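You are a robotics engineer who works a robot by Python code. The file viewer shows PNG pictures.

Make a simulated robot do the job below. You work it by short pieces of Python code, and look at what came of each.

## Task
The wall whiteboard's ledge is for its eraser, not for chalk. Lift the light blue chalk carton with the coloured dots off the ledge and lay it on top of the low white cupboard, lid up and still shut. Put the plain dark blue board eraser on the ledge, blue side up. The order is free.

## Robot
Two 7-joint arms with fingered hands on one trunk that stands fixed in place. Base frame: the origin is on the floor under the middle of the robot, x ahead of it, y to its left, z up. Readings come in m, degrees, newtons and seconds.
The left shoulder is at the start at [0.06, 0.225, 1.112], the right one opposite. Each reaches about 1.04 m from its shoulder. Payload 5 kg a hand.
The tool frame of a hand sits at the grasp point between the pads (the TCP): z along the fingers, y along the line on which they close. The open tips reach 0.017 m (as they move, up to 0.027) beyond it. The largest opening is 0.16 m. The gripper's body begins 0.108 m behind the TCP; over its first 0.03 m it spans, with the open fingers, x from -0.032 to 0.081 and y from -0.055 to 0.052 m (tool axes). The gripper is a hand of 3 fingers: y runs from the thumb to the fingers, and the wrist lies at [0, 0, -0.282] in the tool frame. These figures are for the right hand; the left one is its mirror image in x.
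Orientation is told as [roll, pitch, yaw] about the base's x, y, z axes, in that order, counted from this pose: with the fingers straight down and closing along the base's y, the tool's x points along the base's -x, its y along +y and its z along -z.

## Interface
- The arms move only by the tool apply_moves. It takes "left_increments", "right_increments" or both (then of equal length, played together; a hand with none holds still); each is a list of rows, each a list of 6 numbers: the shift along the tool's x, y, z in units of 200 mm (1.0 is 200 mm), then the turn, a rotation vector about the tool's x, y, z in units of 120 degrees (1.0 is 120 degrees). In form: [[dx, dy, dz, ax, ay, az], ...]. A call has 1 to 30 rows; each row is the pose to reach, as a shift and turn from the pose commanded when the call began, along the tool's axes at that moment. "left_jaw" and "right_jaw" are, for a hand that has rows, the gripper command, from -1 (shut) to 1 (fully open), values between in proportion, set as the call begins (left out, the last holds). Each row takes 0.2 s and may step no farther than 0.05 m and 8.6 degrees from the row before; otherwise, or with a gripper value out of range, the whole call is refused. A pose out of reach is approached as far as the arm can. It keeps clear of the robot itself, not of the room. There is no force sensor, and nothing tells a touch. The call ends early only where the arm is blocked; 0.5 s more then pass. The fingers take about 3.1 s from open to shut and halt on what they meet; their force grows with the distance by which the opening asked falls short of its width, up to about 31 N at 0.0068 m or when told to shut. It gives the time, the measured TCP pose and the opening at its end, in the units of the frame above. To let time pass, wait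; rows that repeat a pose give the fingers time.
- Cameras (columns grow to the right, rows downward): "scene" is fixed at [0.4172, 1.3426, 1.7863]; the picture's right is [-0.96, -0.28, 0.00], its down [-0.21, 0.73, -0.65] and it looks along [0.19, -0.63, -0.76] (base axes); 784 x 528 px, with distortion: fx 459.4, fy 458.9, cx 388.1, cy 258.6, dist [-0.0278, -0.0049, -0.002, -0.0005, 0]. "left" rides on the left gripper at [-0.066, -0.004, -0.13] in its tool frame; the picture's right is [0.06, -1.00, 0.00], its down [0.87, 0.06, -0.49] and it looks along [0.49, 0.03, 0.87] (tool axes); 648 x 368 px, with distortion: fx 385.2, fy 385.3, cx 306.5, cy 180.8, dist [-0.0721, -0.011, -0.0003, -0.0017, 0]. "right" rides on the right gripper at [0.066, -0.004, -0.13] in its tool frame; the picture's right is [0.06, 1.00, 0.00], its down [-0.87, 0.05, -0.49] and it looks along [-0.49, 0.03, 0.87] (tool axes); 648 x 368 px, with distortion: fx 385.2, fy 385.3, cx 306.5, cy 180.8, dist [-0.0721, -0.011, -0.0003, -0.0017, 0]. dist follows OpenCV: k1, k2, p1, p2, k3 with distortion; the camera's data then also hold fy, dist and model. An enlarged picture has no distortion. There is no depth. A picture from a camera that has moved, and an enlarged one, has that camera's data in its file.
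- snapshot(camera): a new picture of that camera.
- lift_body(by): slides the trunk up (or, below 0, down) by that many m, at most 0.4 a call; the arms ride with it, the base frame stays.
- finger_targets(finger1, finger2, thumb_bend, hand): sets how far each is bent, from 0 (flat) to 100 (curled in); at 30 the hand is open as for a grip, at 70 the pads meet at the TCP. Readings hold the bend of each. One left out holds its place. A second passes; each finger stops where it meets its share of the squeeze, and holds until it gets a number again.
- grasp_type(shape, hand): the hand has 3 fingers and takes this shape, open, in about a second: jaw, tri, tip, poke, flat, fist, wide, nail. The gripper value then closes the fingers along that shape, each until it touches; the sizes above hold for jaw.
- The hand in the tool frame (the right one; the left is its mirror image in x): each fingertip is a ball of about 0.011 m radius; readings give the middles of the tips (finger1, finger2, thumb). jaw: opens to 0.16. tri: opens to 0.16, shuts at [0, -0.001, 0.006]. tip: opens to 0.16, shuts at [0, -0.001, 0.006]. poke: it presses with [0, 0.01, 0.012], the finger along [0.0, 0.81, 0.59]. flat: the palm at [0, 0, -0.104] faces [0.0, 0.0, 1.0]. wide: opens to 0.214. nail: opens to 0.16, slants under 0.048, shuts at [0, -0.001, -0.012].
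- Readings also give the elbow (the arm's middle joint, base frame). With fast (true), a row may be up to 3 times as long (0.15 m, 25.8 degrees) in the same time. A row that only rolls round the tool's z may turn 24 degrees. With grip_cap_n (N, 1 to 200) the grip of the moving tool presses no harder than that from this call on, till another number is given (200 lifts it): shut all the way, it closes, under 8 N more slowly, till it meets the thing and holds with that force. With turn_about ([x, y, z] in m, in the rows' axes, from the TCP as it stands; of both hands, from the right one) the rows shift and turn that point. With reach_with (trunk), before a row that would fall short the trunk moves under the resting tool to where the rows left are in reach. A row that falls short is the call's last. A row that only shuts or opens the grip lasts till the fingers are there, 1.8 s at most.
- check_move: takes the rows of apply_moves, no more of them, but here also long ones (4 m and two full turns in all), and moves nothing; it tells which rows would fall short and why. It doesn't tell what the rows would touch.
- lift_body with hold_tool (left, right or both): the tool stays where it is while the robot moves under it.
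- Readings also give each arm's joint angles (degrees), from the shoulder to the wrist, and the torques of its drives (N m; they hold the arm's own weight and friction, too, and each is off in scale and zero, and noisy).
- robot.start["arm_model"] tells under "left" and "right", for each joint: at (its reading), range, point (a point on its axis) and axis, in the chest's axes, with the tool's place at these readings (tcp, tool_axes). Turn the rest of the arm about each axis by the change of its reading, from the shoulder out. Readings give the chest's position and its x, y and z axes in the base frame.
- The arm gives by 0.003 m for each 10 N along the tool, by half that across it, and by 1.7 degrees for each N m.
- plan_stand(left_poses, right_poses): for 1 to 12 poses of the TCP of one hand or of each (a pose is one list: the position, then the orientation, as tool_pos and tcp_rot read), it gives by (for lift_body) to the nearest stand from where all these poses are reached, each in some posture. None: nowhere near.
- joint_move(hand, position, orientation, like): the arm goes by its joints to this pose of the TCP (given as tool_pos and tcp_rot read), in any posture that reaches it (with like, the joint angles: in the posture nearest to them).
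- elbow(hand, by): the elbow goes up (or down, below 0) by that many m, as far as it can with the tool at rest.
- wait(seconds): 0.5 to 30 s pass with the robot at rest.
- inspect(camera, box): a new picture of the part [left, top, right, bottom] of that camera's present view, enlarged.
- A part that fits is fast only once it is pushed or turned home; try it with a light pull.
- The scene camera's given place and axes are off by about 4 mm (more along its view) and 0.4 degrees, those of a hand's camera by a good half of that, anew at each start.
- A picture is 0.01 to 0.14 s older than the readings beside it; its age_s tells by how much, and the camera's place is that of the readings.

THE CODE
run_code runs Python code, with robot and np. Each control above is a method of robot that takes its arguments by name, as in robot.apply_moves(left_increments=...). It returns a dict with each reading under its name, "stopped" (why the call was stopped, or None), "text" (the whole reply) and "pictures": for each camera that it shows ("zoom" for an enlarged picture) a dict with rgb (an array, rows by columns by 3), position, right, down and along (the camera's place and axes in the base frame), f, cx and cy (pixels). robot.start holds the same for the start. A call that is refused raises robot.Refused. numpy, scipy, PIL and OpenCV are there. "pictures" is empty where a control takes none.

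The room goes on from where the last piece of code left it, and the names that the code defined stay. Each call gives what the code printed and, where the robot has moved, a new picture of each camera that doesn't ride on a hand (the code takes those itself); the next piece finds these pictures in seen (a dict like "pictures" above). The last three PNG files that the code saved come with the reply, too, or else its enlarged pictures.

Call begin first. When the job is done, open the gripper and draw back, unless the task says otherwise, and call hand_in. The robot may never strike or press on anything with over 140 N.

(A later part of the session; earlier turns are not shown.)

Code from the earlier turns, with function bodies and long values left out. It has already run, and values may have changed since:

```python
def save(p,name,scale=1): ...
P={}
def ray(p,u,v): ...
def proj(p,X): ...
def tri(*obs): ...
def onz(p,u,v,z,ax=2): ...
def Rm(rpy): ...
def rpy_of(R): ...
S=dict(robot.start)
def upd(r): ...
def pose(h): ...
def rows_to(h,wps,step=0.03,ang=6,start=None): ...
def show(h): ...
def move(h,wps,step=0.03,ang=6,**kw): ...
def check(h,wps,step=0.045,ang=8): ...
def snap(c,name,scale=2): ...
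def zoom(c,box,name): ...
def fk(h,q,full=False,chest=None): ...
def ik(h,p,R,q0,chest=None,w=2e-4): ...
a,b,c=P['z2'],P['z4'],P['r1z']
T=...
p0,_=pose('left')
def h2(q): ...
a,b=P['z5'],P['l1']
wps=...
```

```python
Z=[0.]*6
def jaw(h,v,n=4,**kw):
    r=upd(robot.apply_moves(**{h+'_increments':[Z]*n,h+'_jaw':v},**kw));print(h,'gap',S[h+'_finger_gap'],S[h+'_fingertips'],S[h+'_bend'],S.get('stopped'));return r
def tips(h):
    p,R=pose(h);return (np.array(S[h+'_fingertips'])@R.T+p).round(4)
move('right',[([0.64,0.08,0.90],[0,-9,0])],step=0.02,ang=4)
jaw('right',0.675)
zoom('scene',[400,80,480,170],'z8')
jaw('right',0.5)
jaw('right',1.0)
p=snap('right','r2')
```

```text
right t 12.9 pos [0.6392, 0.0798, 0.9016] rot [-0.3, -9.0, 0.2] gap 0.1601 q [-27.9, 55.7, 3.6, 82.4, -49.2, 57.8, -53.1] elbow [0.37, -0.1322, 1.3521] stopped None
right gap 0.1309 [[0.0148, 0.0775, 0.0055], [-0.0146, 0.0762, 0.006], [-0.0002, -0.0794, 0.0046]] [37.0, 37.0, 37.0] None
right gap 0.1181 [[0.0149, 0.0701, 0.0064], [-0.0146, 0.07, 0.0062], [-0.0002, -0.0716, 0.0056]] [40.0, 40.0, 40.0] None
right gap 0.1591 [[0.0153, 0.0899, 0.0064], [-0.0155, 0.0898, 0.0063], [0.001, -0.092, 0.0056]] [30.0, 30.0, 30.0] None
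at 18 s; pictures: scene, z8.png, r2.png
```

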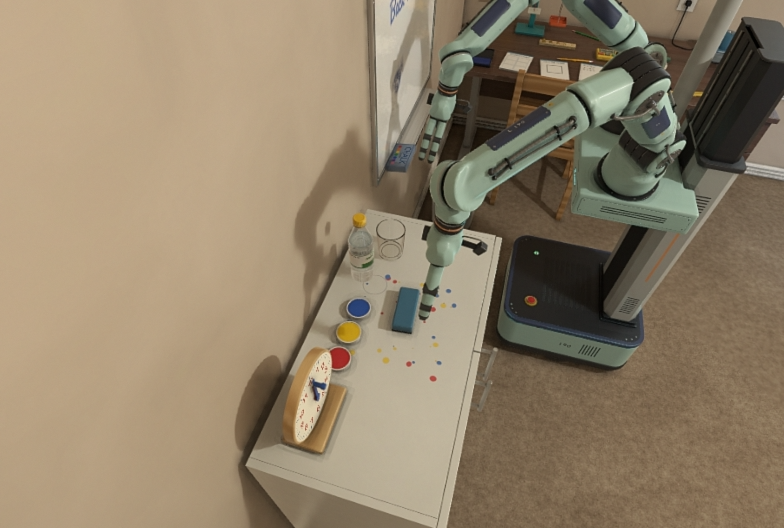

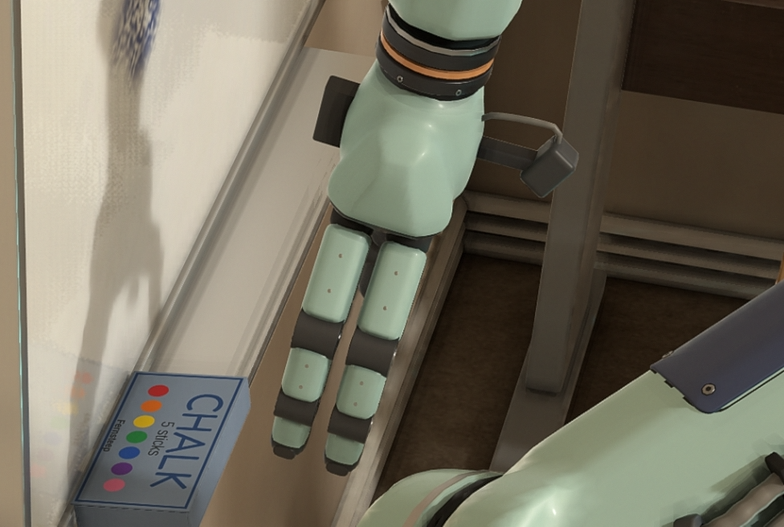

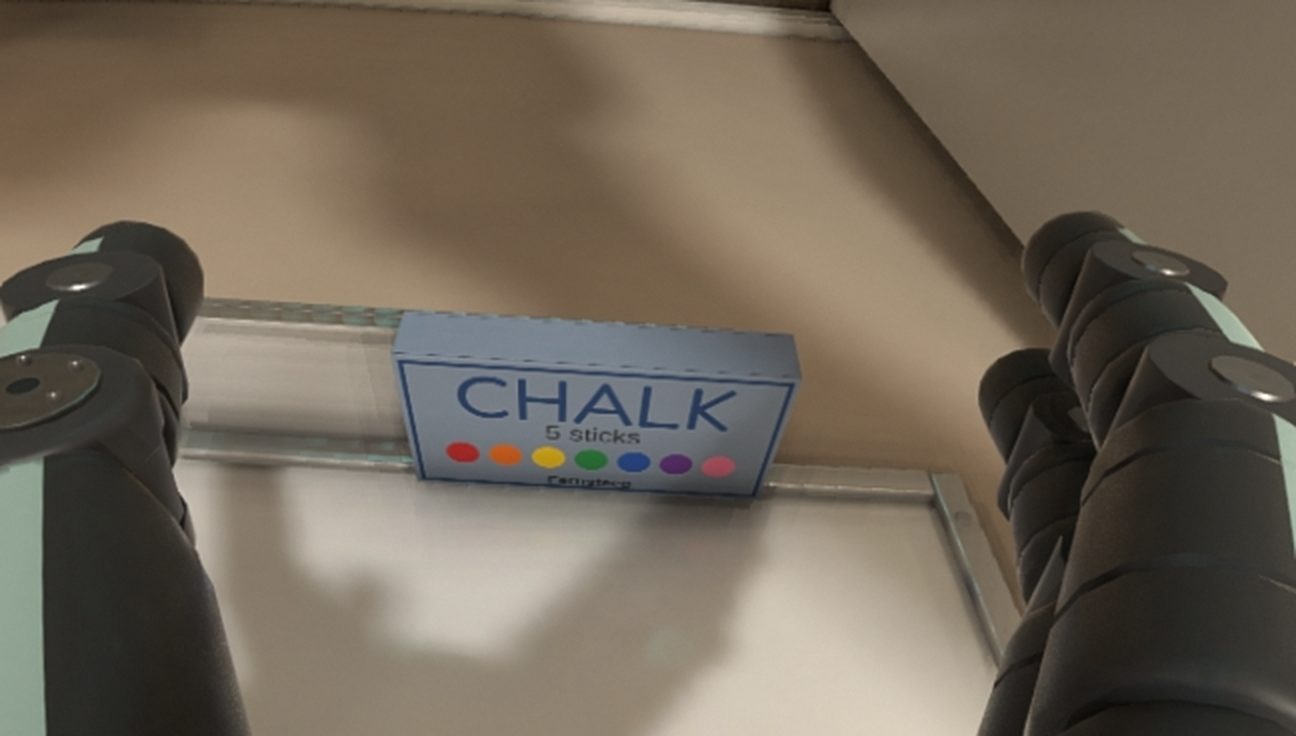

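```python
print([onz(P['z8'],*q,0.08,1) for q in [(313,140),(328,76)]])
print(tri((P['r2'],*h2((462,452))),(P['z4'],127,207),(P['r1z'],155,241)),tri((P['r2'],*h2((718,467))),(P['z4'],364,219),(P['r1z'],463,256)))
move('right',[([0.735,0.08,0.875],[0,-10,0])],step=0.012,ang=4)
zoom('scene',[360,40,470,185],'z9')
p=snap('right','r3')
print(tips('right'))
```

```text
[array([0.6675, 0.08  , 1.0312]), array([0.662 , 0.08  , 1.0685])]
(array([0.7622, 0.0316, 0.817 ]), [0.0011, 0.0007, 0.0005]) (array([0.7626, 0.1271, 0.8168]), [0.001, 0.0008, 0.0004])
right t 20.3 pos [0.7348, 0.0784, 0.8749] rot [-0.1, -9.6, 0.1] gap 0.1591 q [-23.8, 68.5, 3.6, 58.0, -49.2, 67.2, -67.2] elbow [0.4133, -0.1138, 1.2684] stopped None
[[ 0.7207  0.1683  0.8659]
 [ 0.751   0.1682  0.8711]
 [ 0.7349 -0.0136  0.8694]]
at 20 s; pictures: scene, z9.png, r3.png
```

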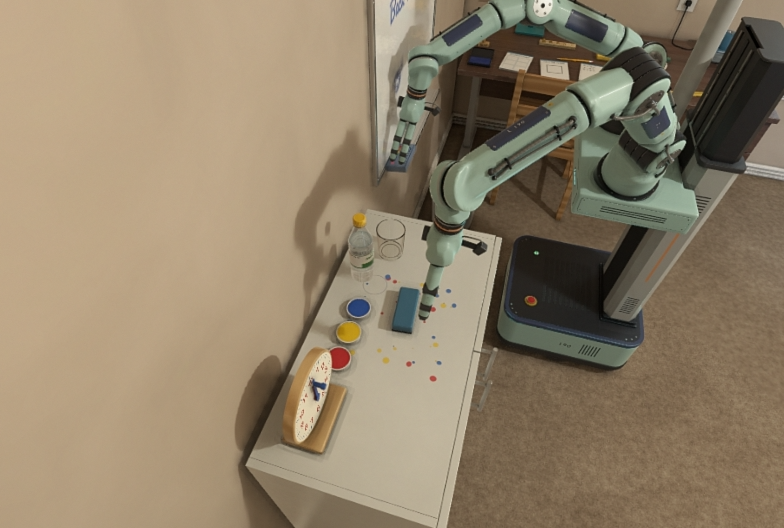

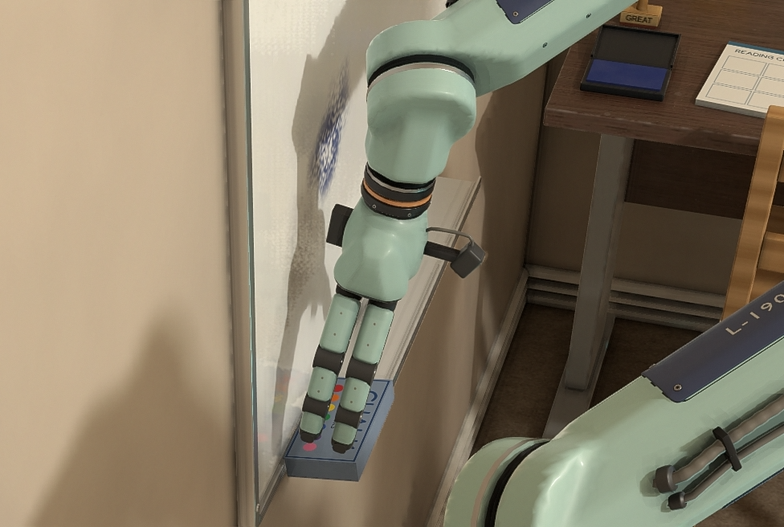

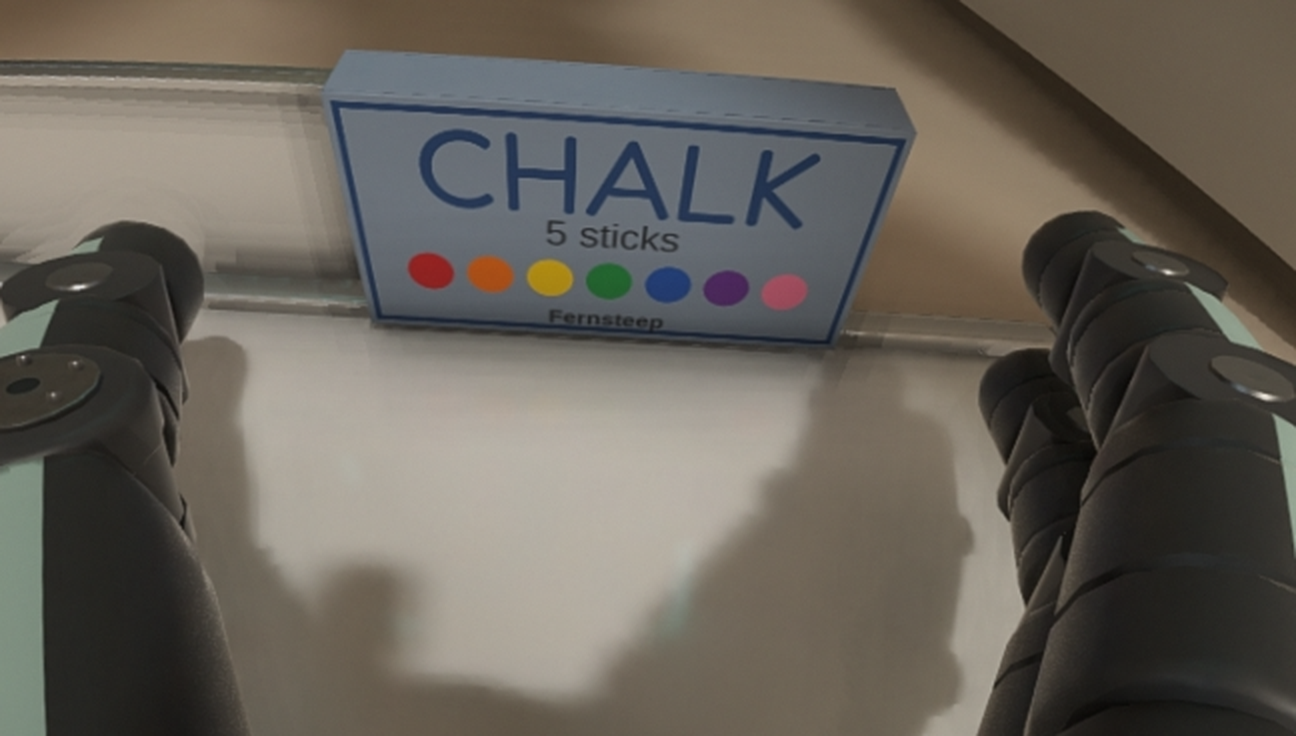

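```python
for y in (0.04,0.08,0.12): print(y,[onz(P['z9'],*q,y,1) for q in [(326,243),(335,205),(367,45),(367,110)]])
print([proj(P['z9'],t).round() for t in tips('right')])
p=P['r3']
for k,q,o in [('red',(431,271),[(127,207),(155,241)]),('pink',(784,292),[(364,219),(463,256)]),('frt',(323,94),[(84,102),(61,195)]),('flt',(916,132),[(442,121),(591,221)]),('frb',(347,50),[(87,70),(67,117)]),('flb',(895,88),[(431,90),(589,143)]),('brt',(372,322),[(77,245),(103,250)]),('blt',(834,347),[(402,258),(503,269)])]:
    print(k,tri((p,*h2(q)),(P['z4'],*o[0]),(P['r1z'],*o[1])))
print('lip',onz(p,*h2((250,82)),0.802),onz(p,*h2((250,66)),0.79),'frame',onz(p,*h2((280,275)),0.793),onz(p,*h2((280,308)),0.81))
```

```text
0.04 [array([0.7727, 0.04  , 0.9808]), array([0.7651, 0.04  , 1.0192]), array([0.7408, 0.04  , 1.1643]), array([0.739 , 0.04  , 1.1098])]
0.08 [array([0.7618, 0.08  , 1.0055]), array([0.7544, 0.08  , 1.0427]), array([0.7309, 0.08  , 1.1834]), array([0.7291, 0.08  , 1.1306])]
0.12 [array([0.7509, 0.12  , 1.0302]), array([0.7437, 0.12  , 1.0663]), array([0.721 , 0.12  , 1.2025]), array([0.7192, 0.12  , 1.1513])]
[array([341., 441.]), array([309., 431.]), array([377., 324.])]
red (array([0.7628, 0.0322, 0.8163]), [0.0003, 0.0003, 0.0004])
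pink (array([0.7627, 0.1279, 0.8164]), [0.0005, 0.0003, 0.0006])
frt (array([0.713 , 0.0128, 0.8227]), [0.0005, 0.0003, 0.0004])
flt (array([0.7126, 0.1476, 0.823 ]), [0.0007, 0.0002, 0.0005])
frb (array([0.7093, 0.013 , 0.8029]), [0.0005, 0.0003, 0.0007])
flb (array([0.7099, 0.148 , 0.8023]), [0.0005, 0.0001, 0.0005])
brt (array([0.7843, 0.0129, 0.8128]), [0.0003, 0.0005, 0.0002])
blt (array([0.783 , 0.1474, 0.8132]), [0.0006, 0.0007, 0.0013])
lip [ 0.7187 -0.0128  0.802 ] [ 0.7188 -0.0176  0.79  ] frame [ 0.7827 -0.0209  0.793 ] [ 0.7829 -0.015   0.81  ]
at 20 s; pictures: none, as the robot has not moved
```

```python
move('right',[([0.743,0.081,0.845],[0,-10,0])],step=0.008)
move('right',[([0.744,0.081,0.818],[0,-10,0])],step=0.005)
print(tips('right'))
zoom('scene',[368,120,434,186],'z10')
p=snap('right','r4')
```

```text
right t 21.6 pos [0.7428, 0.0831, 0.8459] rot [0.1, -10.2, 0.0] gap 0.1591 q [-23.2, 71.6, 3.4, 56.1, -49.2, 64.8, -66.2] elbow [0.4206, -0.1092, 1.2497] stopped None
right t 23.2 pos [0.7444, 0.0796, 0.8174] rot [0.1, -10.1, 0.0] gap 0.1591 q [-22.3, 73.8, 3.2, 56.0, -49.1, 62.2, -65.1] elbow [0.4239, -0.1078, 1.2343] stopped None
[[ 0.7304  0.1695  0.8086]
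 [ 0.7607  0.1694  0.8141]
 [ 0.7444 -0.0124  0.8116]]
at 23 s; pictures: scene, z10.png, r4.png
```

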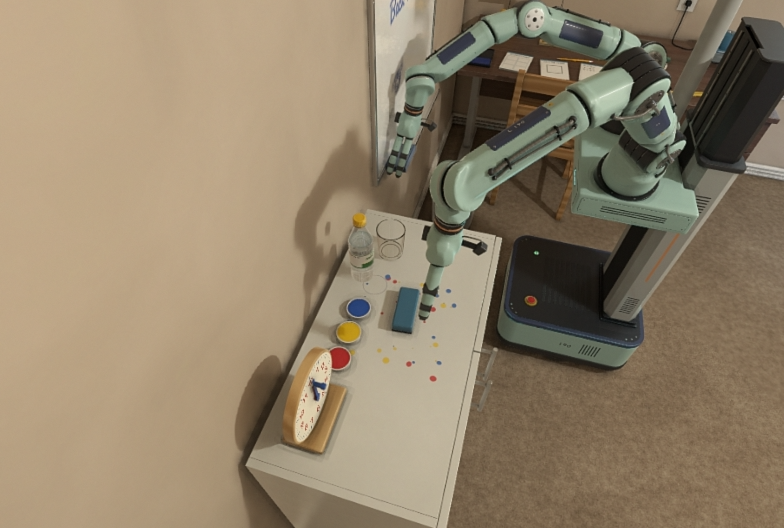

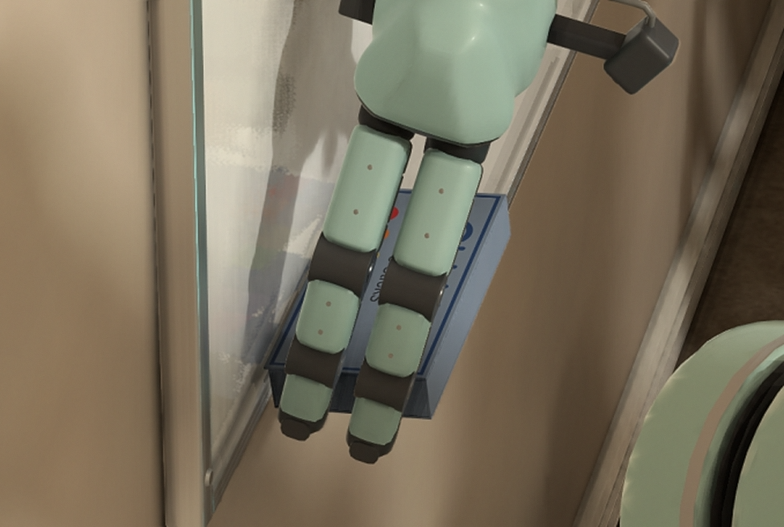

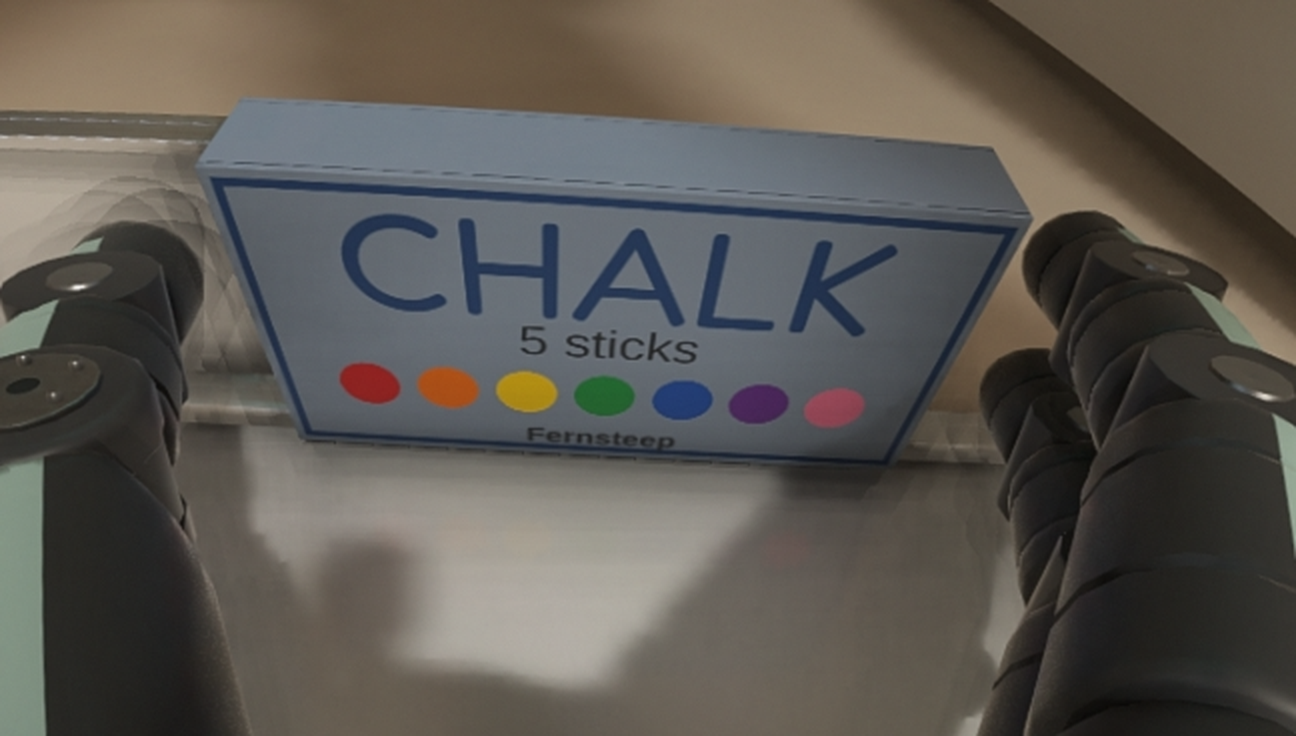

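```python
jaw('right',-1.0,n=8,grip_cap_n=9)
show('right');print(tips('right'))
zoom('scene',[368,120,434,186],'z11')
p=snap('right','r5')
```

```text
right gap 0.1281 [[0.0154, 0.0723, 0.0055], [-0.0144, 0.0733, 0.0059], [0.0006, -0.0795, 0.0043]] [39.0, 39.0, 37.0] None
right t 26.2 pos [0.7445, 0.0796, 0.8176] rot [0.1, -10.2, 0.0] gap 0.1281 q [-22.3, 73.8, 3.2, 56.0, -49.1, 62.1, -65.1] elbow [0.4239, -0.1078, 1.2343] stopped None
[[7.303e-01 1.519e-01 8.096e-01]
 [7.597e-01 1.529e-01 8.145e-01]
 [7.447e-01 1.000e-04 8.131e-01]]
at 26 s; pictures: scene, z11.png, r5.png
```

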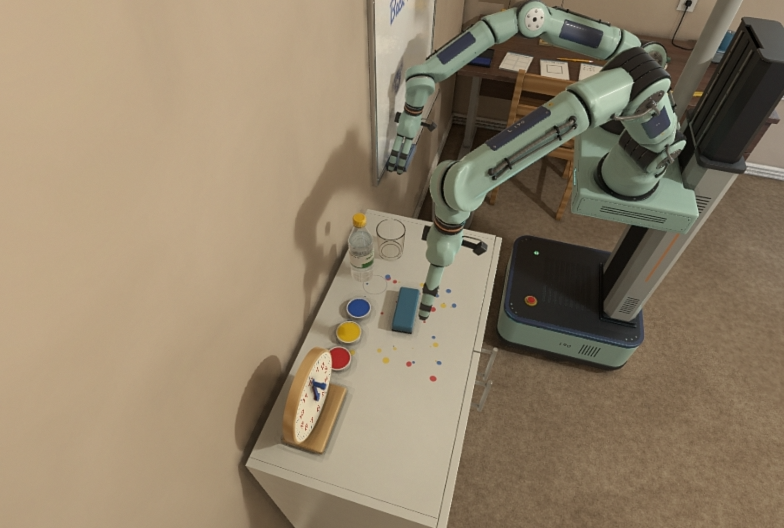

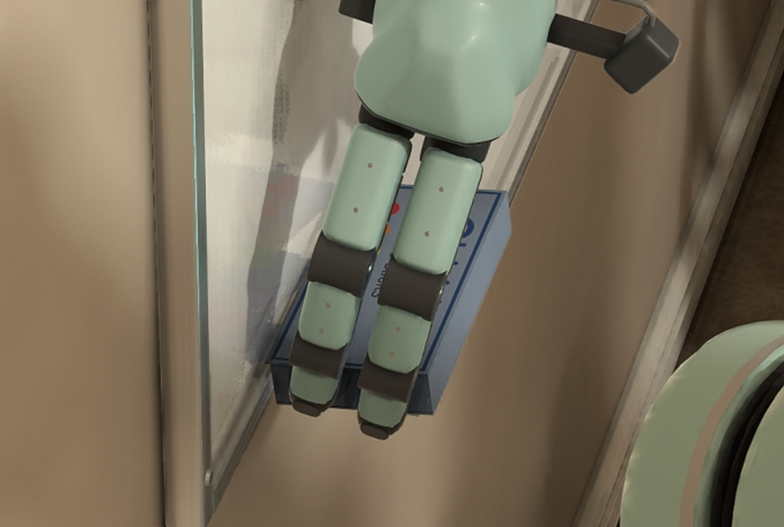

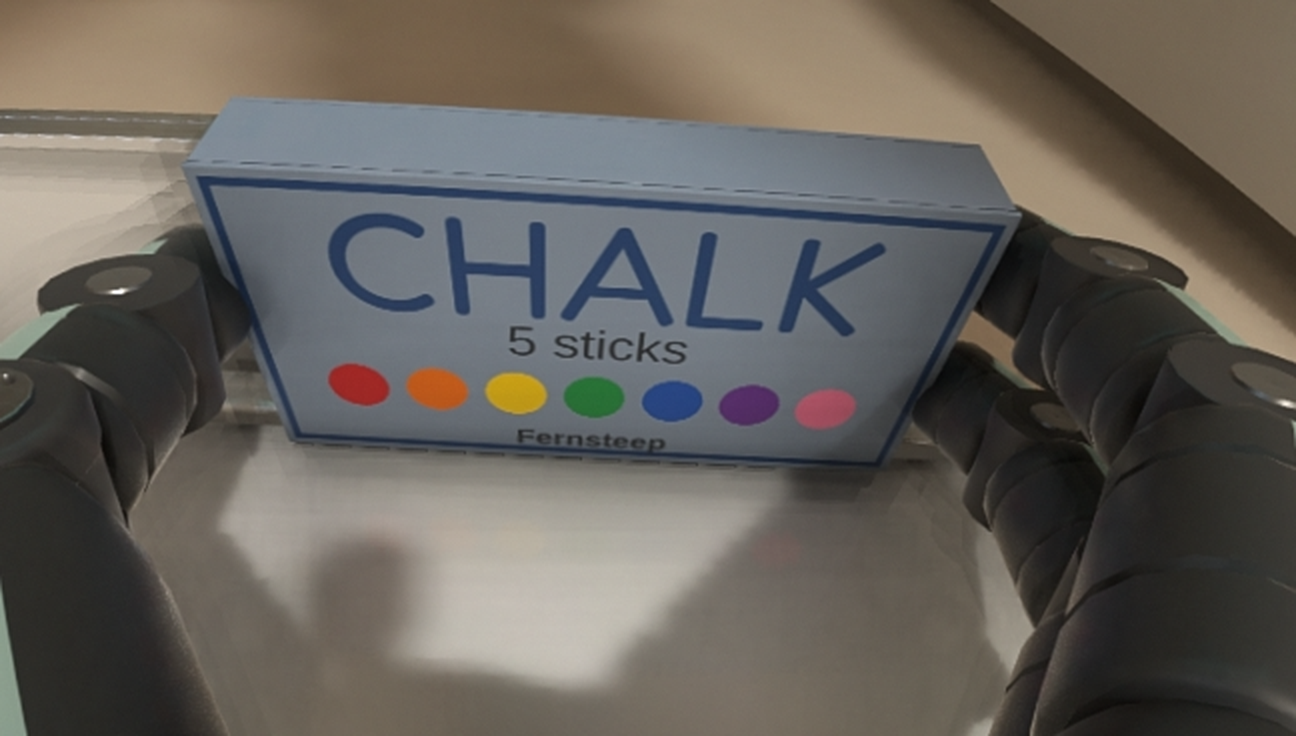

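```python
p0,Rr=pose('right')
move('right',[(p0+[-0.004,0,0.02],Rr)],step=0.004)
zoom('scene',[368,120,434,186],'z12')
p=snap('right','r6')
```

```text
right t 27.7 pos [0.7408, 0.0803, 0.839] rot [0.1, -10.2, 0.0] gap 0.1281 q [-23.0, 71.5, 3.2, 57.5, -49.0, 63.2, -65.3] elbow [0.419, -0.108, 1.2501] stopped None
at 28 s; pictures: scene, z12.png, r6.png
```

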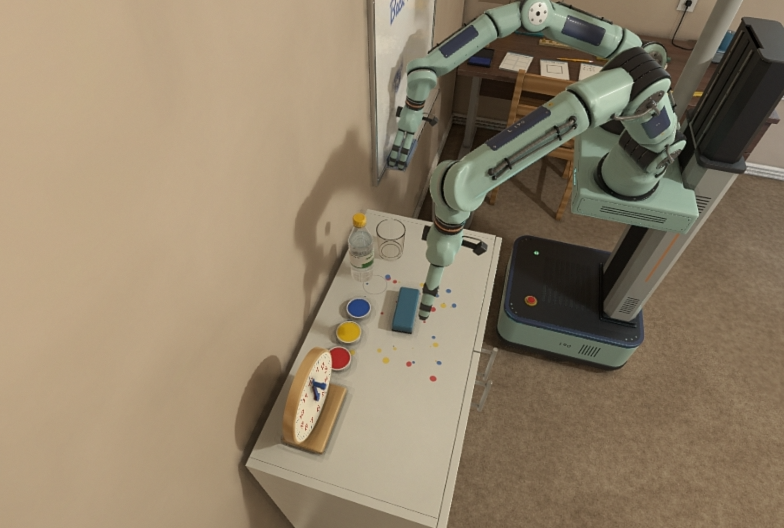

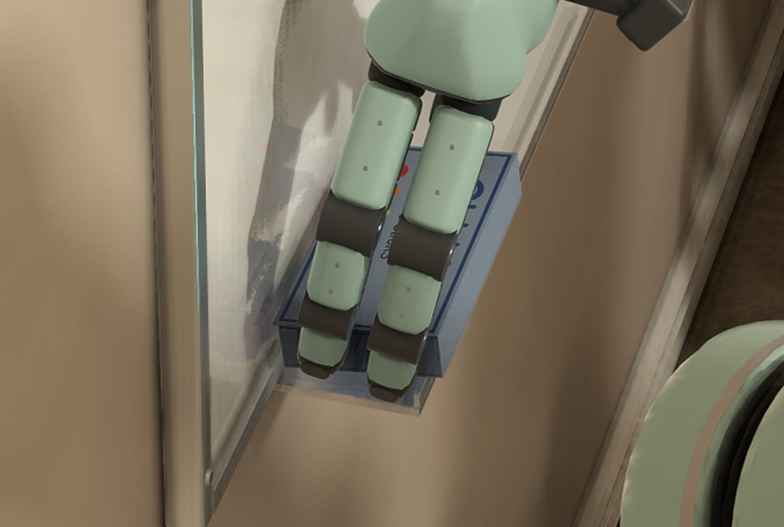

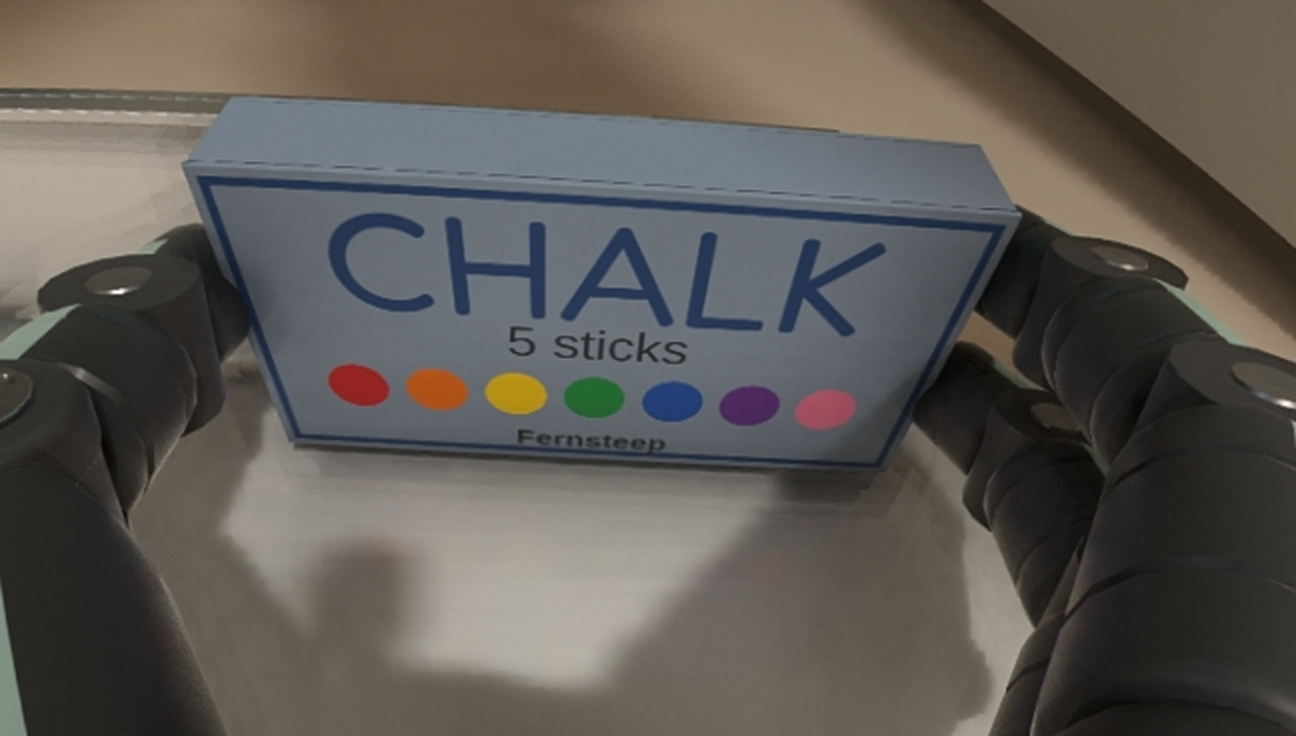

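```python
move('right',[([0.725,0.08,0.87],[0,-12,0]),([0.60,0.12,0.91],[0,-17,0])],step=0.012,ang=3)
move('left',[([0.47,0.80,1.0],[0,5,-175])],step=0.02)
wps=[([0.51,0.29,0.91],[0,-17,55]),([0.485,0.45,0.88],[0,-17,90])]
check('right',wps)
```

```text
right t 31.1 pos [0.5987, 0.1202, 0.9104] rot [-0.1, -16.7, -0.4] gap 0.1281 q [-37.4, 52.4, -0.4, 92.9, -53.8, 47.5, -34.5] elbow [0.3324, -0.1029, 1.3842] stopped None
left t 32.9 pos [0.4692, 0.7984, 0.9993] rot [0.1, 5.6, -175.2] gap 0.1598 q [51.1, 34.7, -0.5, 54.1, -33.1, 85.3, -161.1] elbow [0.2234, 0.5207, 1.3323] stopped None
every row is in reach
right fingertips at the last pose, as now bent (base frame): [[0.411, 0.436, 0.869], [0.411, 0.464, 0.878], [0.563, 0.45, 0.874]]
at 33 s; pictures: scene
```

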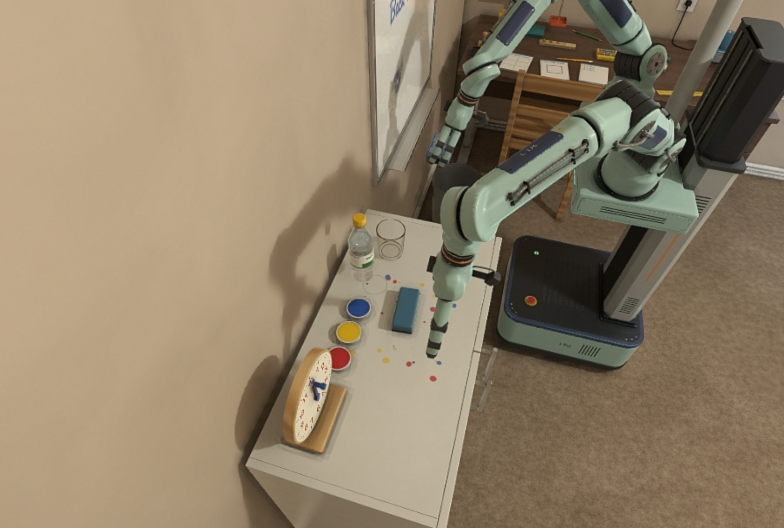

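```python
wps=[([0.30,0.72,1.0],[0,10,-175]),([0.26,0.63,0.90],[0,20,-180])]
r=check('left',wps)
if 'every row' in r['text']:
    move('left',wps,step=0.025)
    snap('left','l2')
```

```text
every row is in reach
left fingertips at the last pose, as now bent (base frame): [[0.249, 0.54, 0.89], [0.277, 0.54, 0.9], [0.262, 0.723, 0.897]]
left t 36.9 pos [0.2597, 0.6307, 0.9019] rot [-0.2, 19.5, -179.9] gap 0.1598 q [128.3, 12.3, 60.7, 124.8, -3.9, 27.5, -173.5] elbow [0.023, 0.455, 1.4431] stopped None
at 37 s; pictures: scene, l2.png
```

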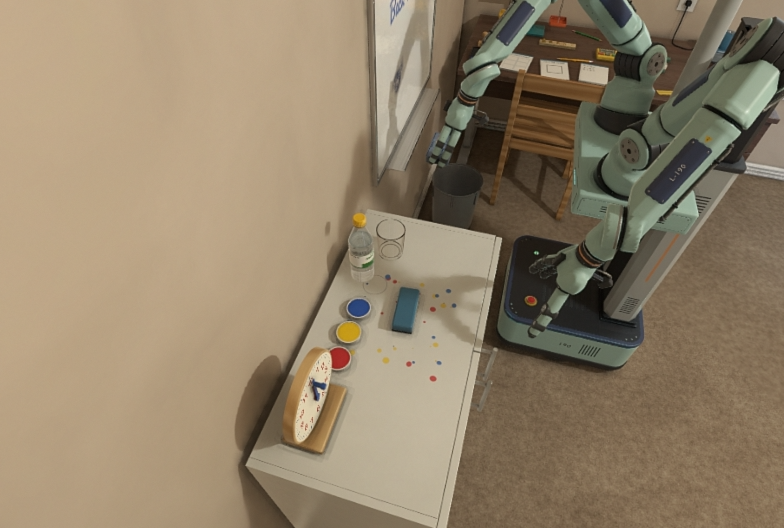

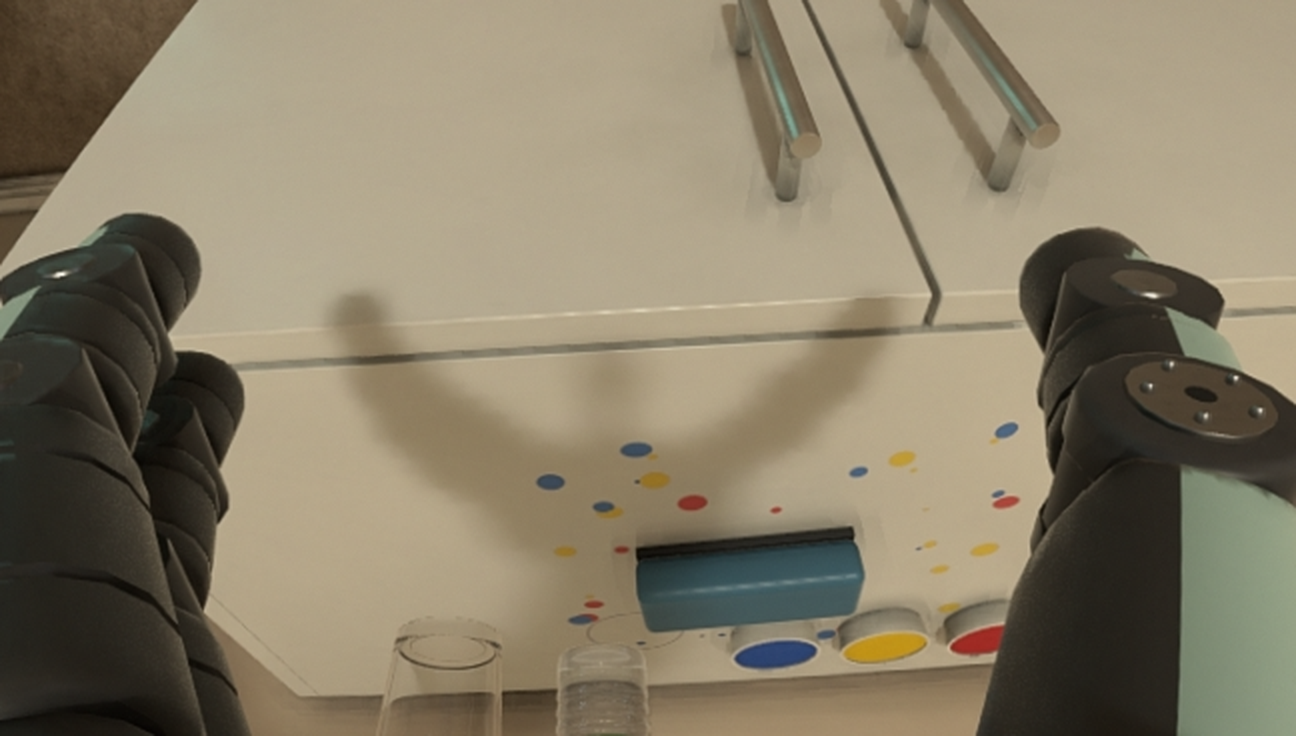

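```python
a,b=P['l1'],P['l2']
for k,(u,v) in {'blue':((313,31),(550,482)),'red':((511,90),(692,503)),'red2':((630,115),(776,510)),'blue2':((728,20),(858,472)),'y':((359,215),(565,551))}.items(): print(k,tri((a,*h2(u)),(b,*h2(v))))
wps=[([0.52,0.29,0.91],[0,-17,55]),([0.49,0.45,0.88],[0,-17,90])]
r=check('right',wps)
if 'every row' in r['text']:
    move('right',wps,step=0.015,ang=3.6)
    snap('left','l3');snap('right','r7')
```

```text
blue (array([0.4703, 0.591 , 0.8002]), [0.0005, 0.0005])
red (array([0.4974, 0.6605, 0.7999]), [0.0007, 0.0007])
red2 (array([0.5099, 0.7048, 0.7996]), [0.0007, 0.0007])
blue2 (array([0.4774, 0.7419, 0.7997]), [0.0008, 0.0008])
y (array([0.5436, 0.5907, 0.7992]), [0.0004, 0.0004])
every row is in reach
right fingertips at the last pose, as now bent (base frame): [[0.415, 0.436, 0.869], [0.415, 0.465, 0.878], [0.567, 0.451, 0.874]]
right t 43.0 pos [0.4876, 0.4498, 0.8787] rot [0.5, -17.0, 89.9] gap 0.1281 q [-43.2, 86.1, 29.0, 42.3, -55.8, 71.1, -133.0] elbow [0.3399, 0.0488, 1.205] stopped None
at 43 s; pictures: scene, l3.png, r7.png
```

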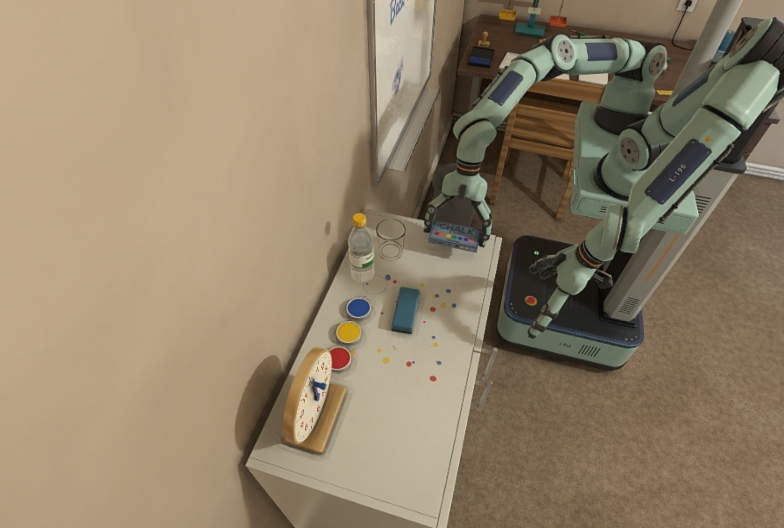

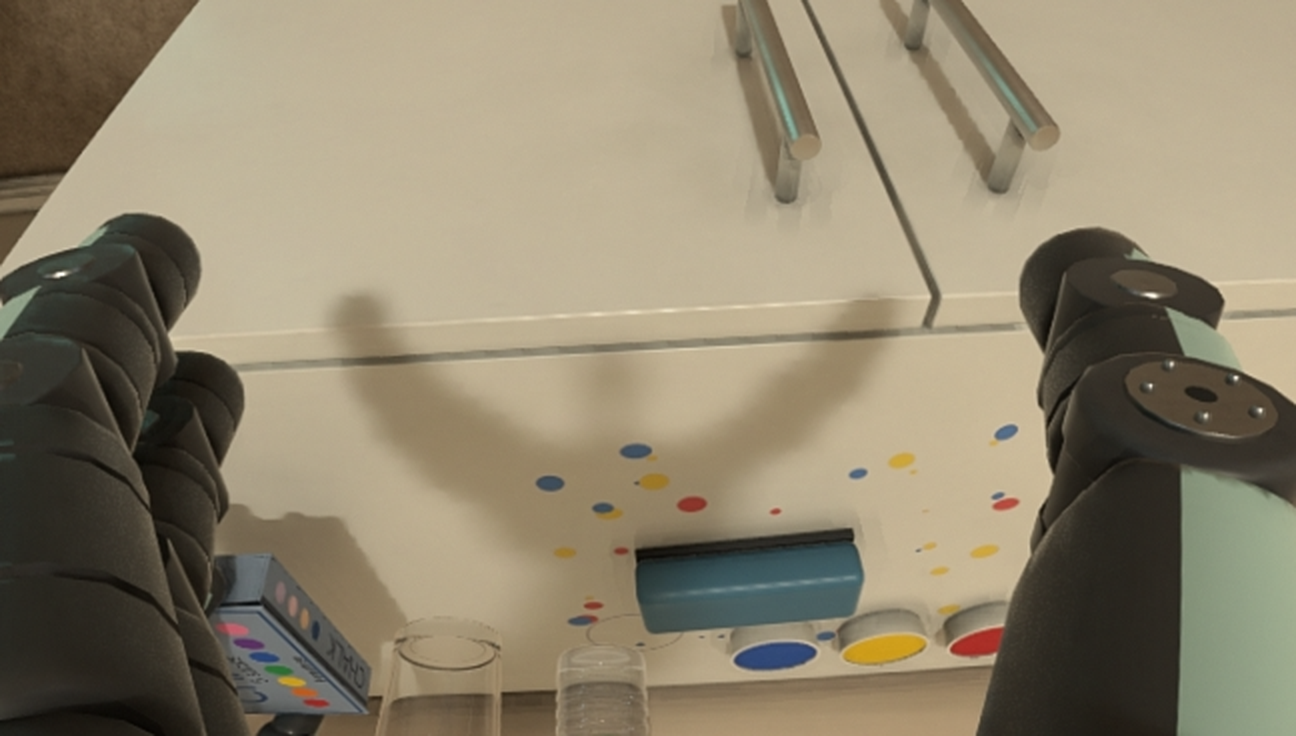

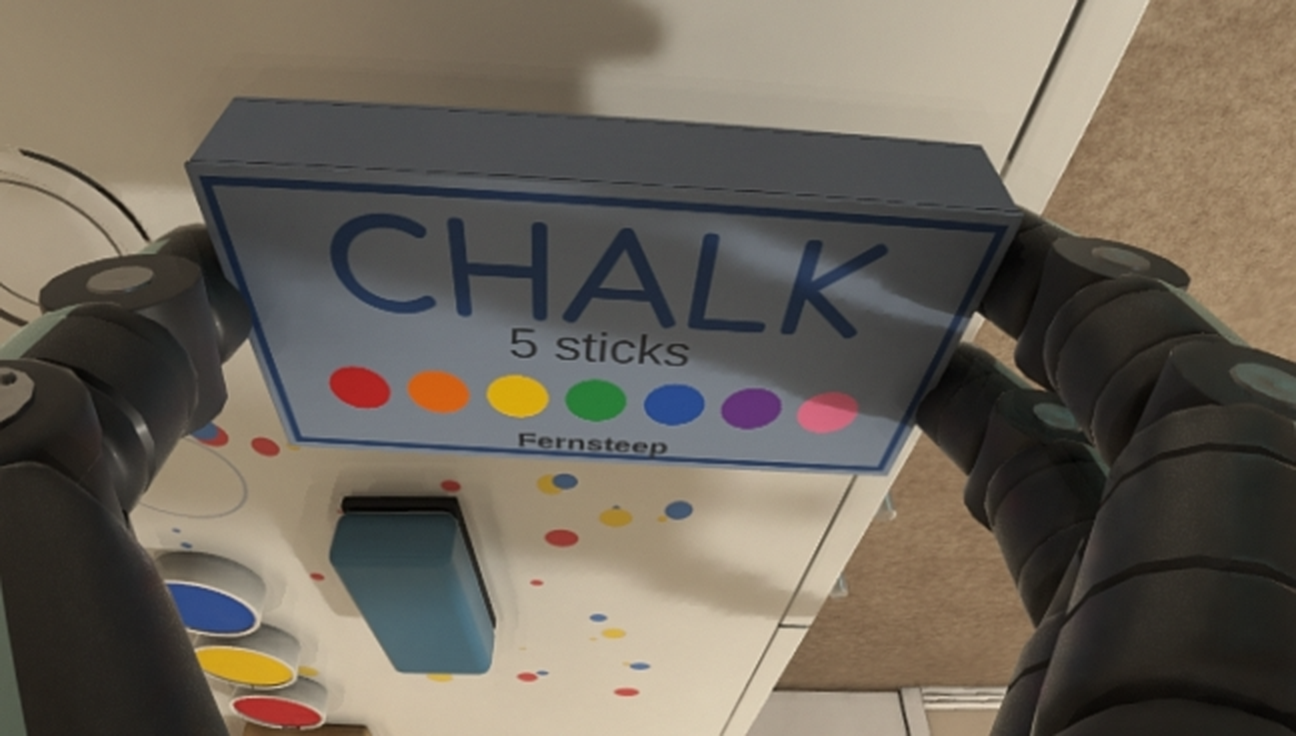

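```python
wps=[([0.488,0.45,0.832],[0,-16,90])]
r=check('right',wps+[([0.488,0.45,0.815],[0,-16,90])])
if 'every row' in r['text']:
    move('right',wps,step=0.008)
    print(tips('right'),S['right_joint torques'])
    p=snap('left','l4');c=proj(p,[0.45,0.45,0.815]);print(c)
    zoom('left',[c[0]-60,c[1]-45,c[0]+100,c[1]+45],'l4z')
    zoom('scene',[415,215,500,280],'z13')
    snap('right','r8')
```

```text
every row is in reach
right fingertips at the last pose, as now bent (base frame): [[0.416, 0.436, 0.805], [0.416, 0.465, 0.813], [0.568, 0.451, 0.811]]
right t 44.6 pos [0.4906, 0.4481, 0.8334] rot [-0.4, -16.0, 90.1] gap 0.128 q [-43.0, 89.6, 27.9, 41.9, -56.0, 67.7, -131.8] elbow [0.3426, 0.0565, 1.18] stopped None
[[0.4163 0.4353 0.823 ]
 [0.4162 0.4641 0.8312]
 [0.5683 0.4496 0.8282]] [-7.97, -30.69, 5.54, -7.14, 0.38, -0.61, -0.11]
[120.3021194 249.6431461]
at 45 s; pictures: scene, l4z.png, z13.png, r8.png
```

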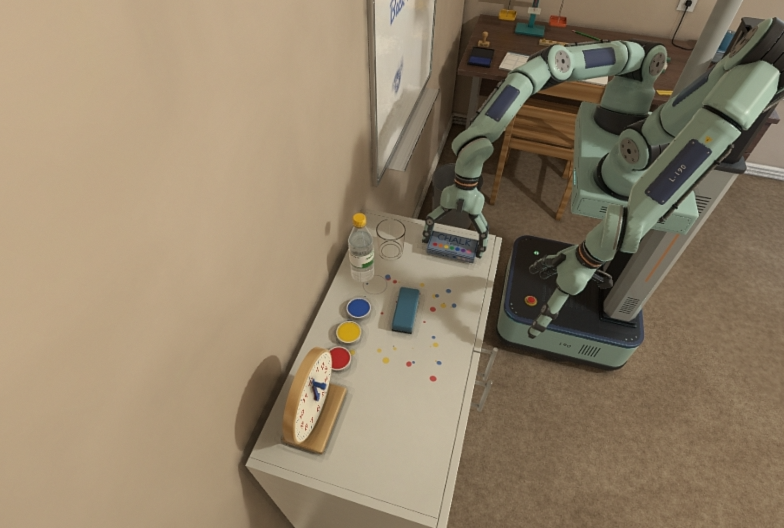

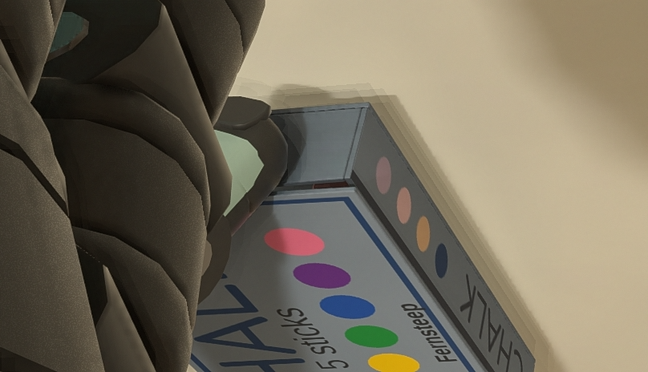

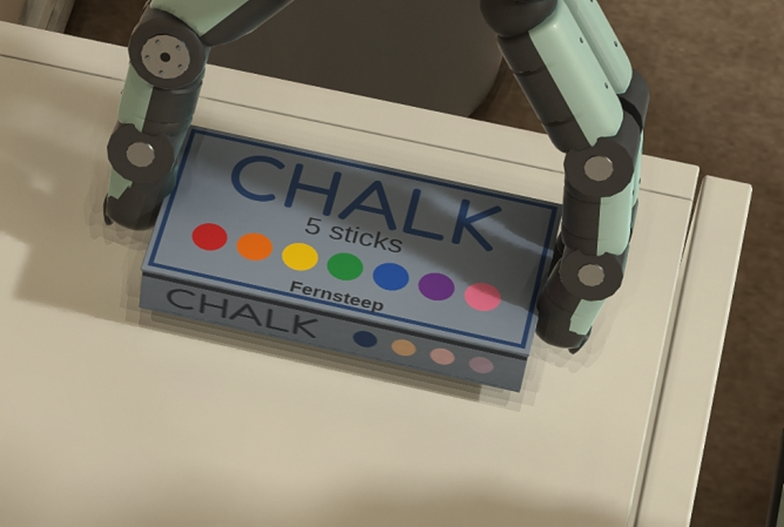

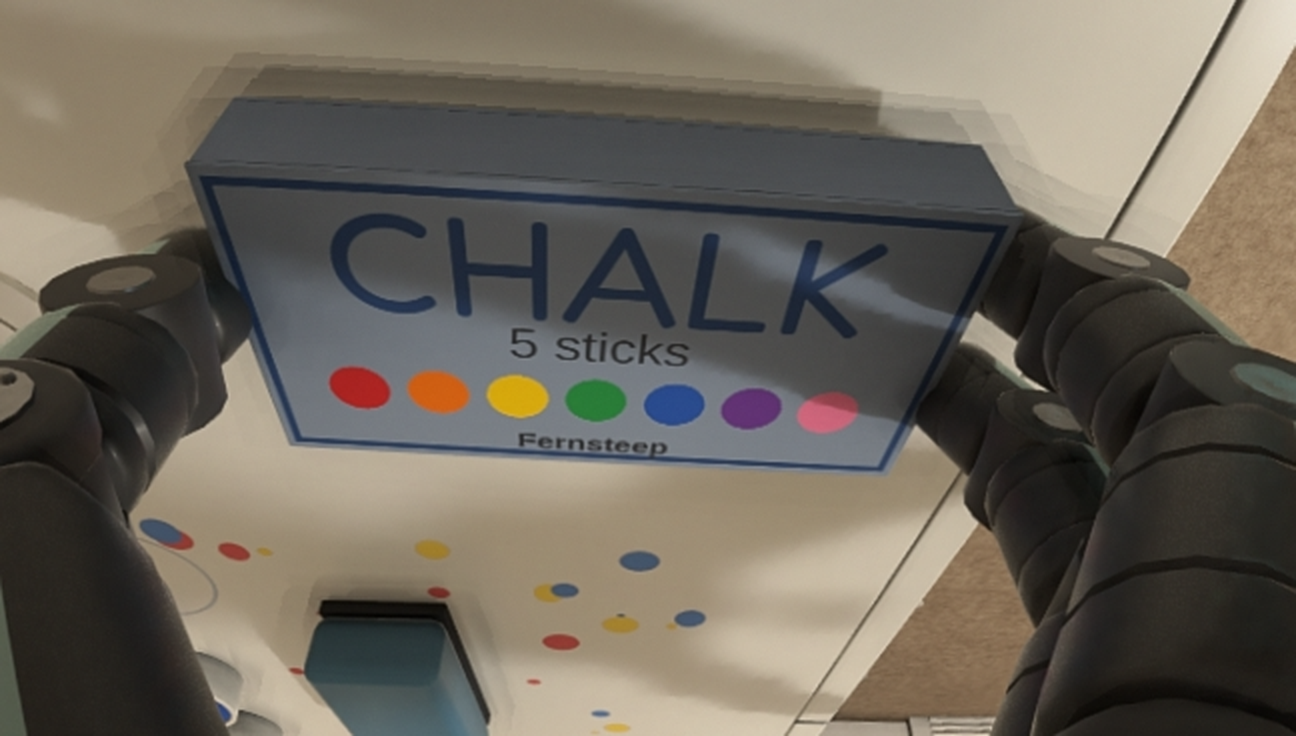

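```python
def rel(h,d,n=2,**kw):
    p,R=pose(h);v=R.T@np.array(d,float)/0.2
    rows=[[float(x) for x in v*(i+1)/n]+[0.,0.,0.] for i in range(n)]
    r=upd(robot.apply_moves(**{h+'_increments':rows},**kw))
    print(S[h+'_tool_pos'],S[h+'_tcp_rot'],'gap',S[h+'_finger_gap'],'tq',S[h+'_joint torques'],S.get('stopped'));return r
for dz in (0.006,0.003,0.002):
    rel('right',[0,0,-dz],n=3)
print(tips('right'))
p=snap('left','l5');c=proj(p,[0.45,0.45,0.815])
zoom('left',[c[0]-60,c[1]-45,c[0]+100,c[1]+45],'l5z')
zoom('scene',[415,215,500,280],'z14')
snap('right','r9')
```

```text
[0.4887, 0.4488, 0.8265] [-0.4, -15.7, 90.2] gap 0.128 tq [-8.49, -30.32, 5.24, -7.32, 0.39, -0.47, -0.21] None
[0.4894, 0.4478, 0.8231] [-0.4, -15.7, 90.2] gap 0.128 tq [-8.04, -30.42, 5.86, -7.63, 0.35, -0.44, -0.19] None
[0.4894, 0.4489, 0.8225] [-0.3, -15.6, 90.0] gap 0.1277 tq [-7.9, -27.71, 5.17, -6.2, 0.3, -0.33, -0.26] None
[[0.415  0.4361 0.8123]
 [0.415  0.465  0.8204]
 [0.5671 0.4503 0.8172]]
at 47 s; pictures: scene, l5z.png, z14.png, r9.png
```

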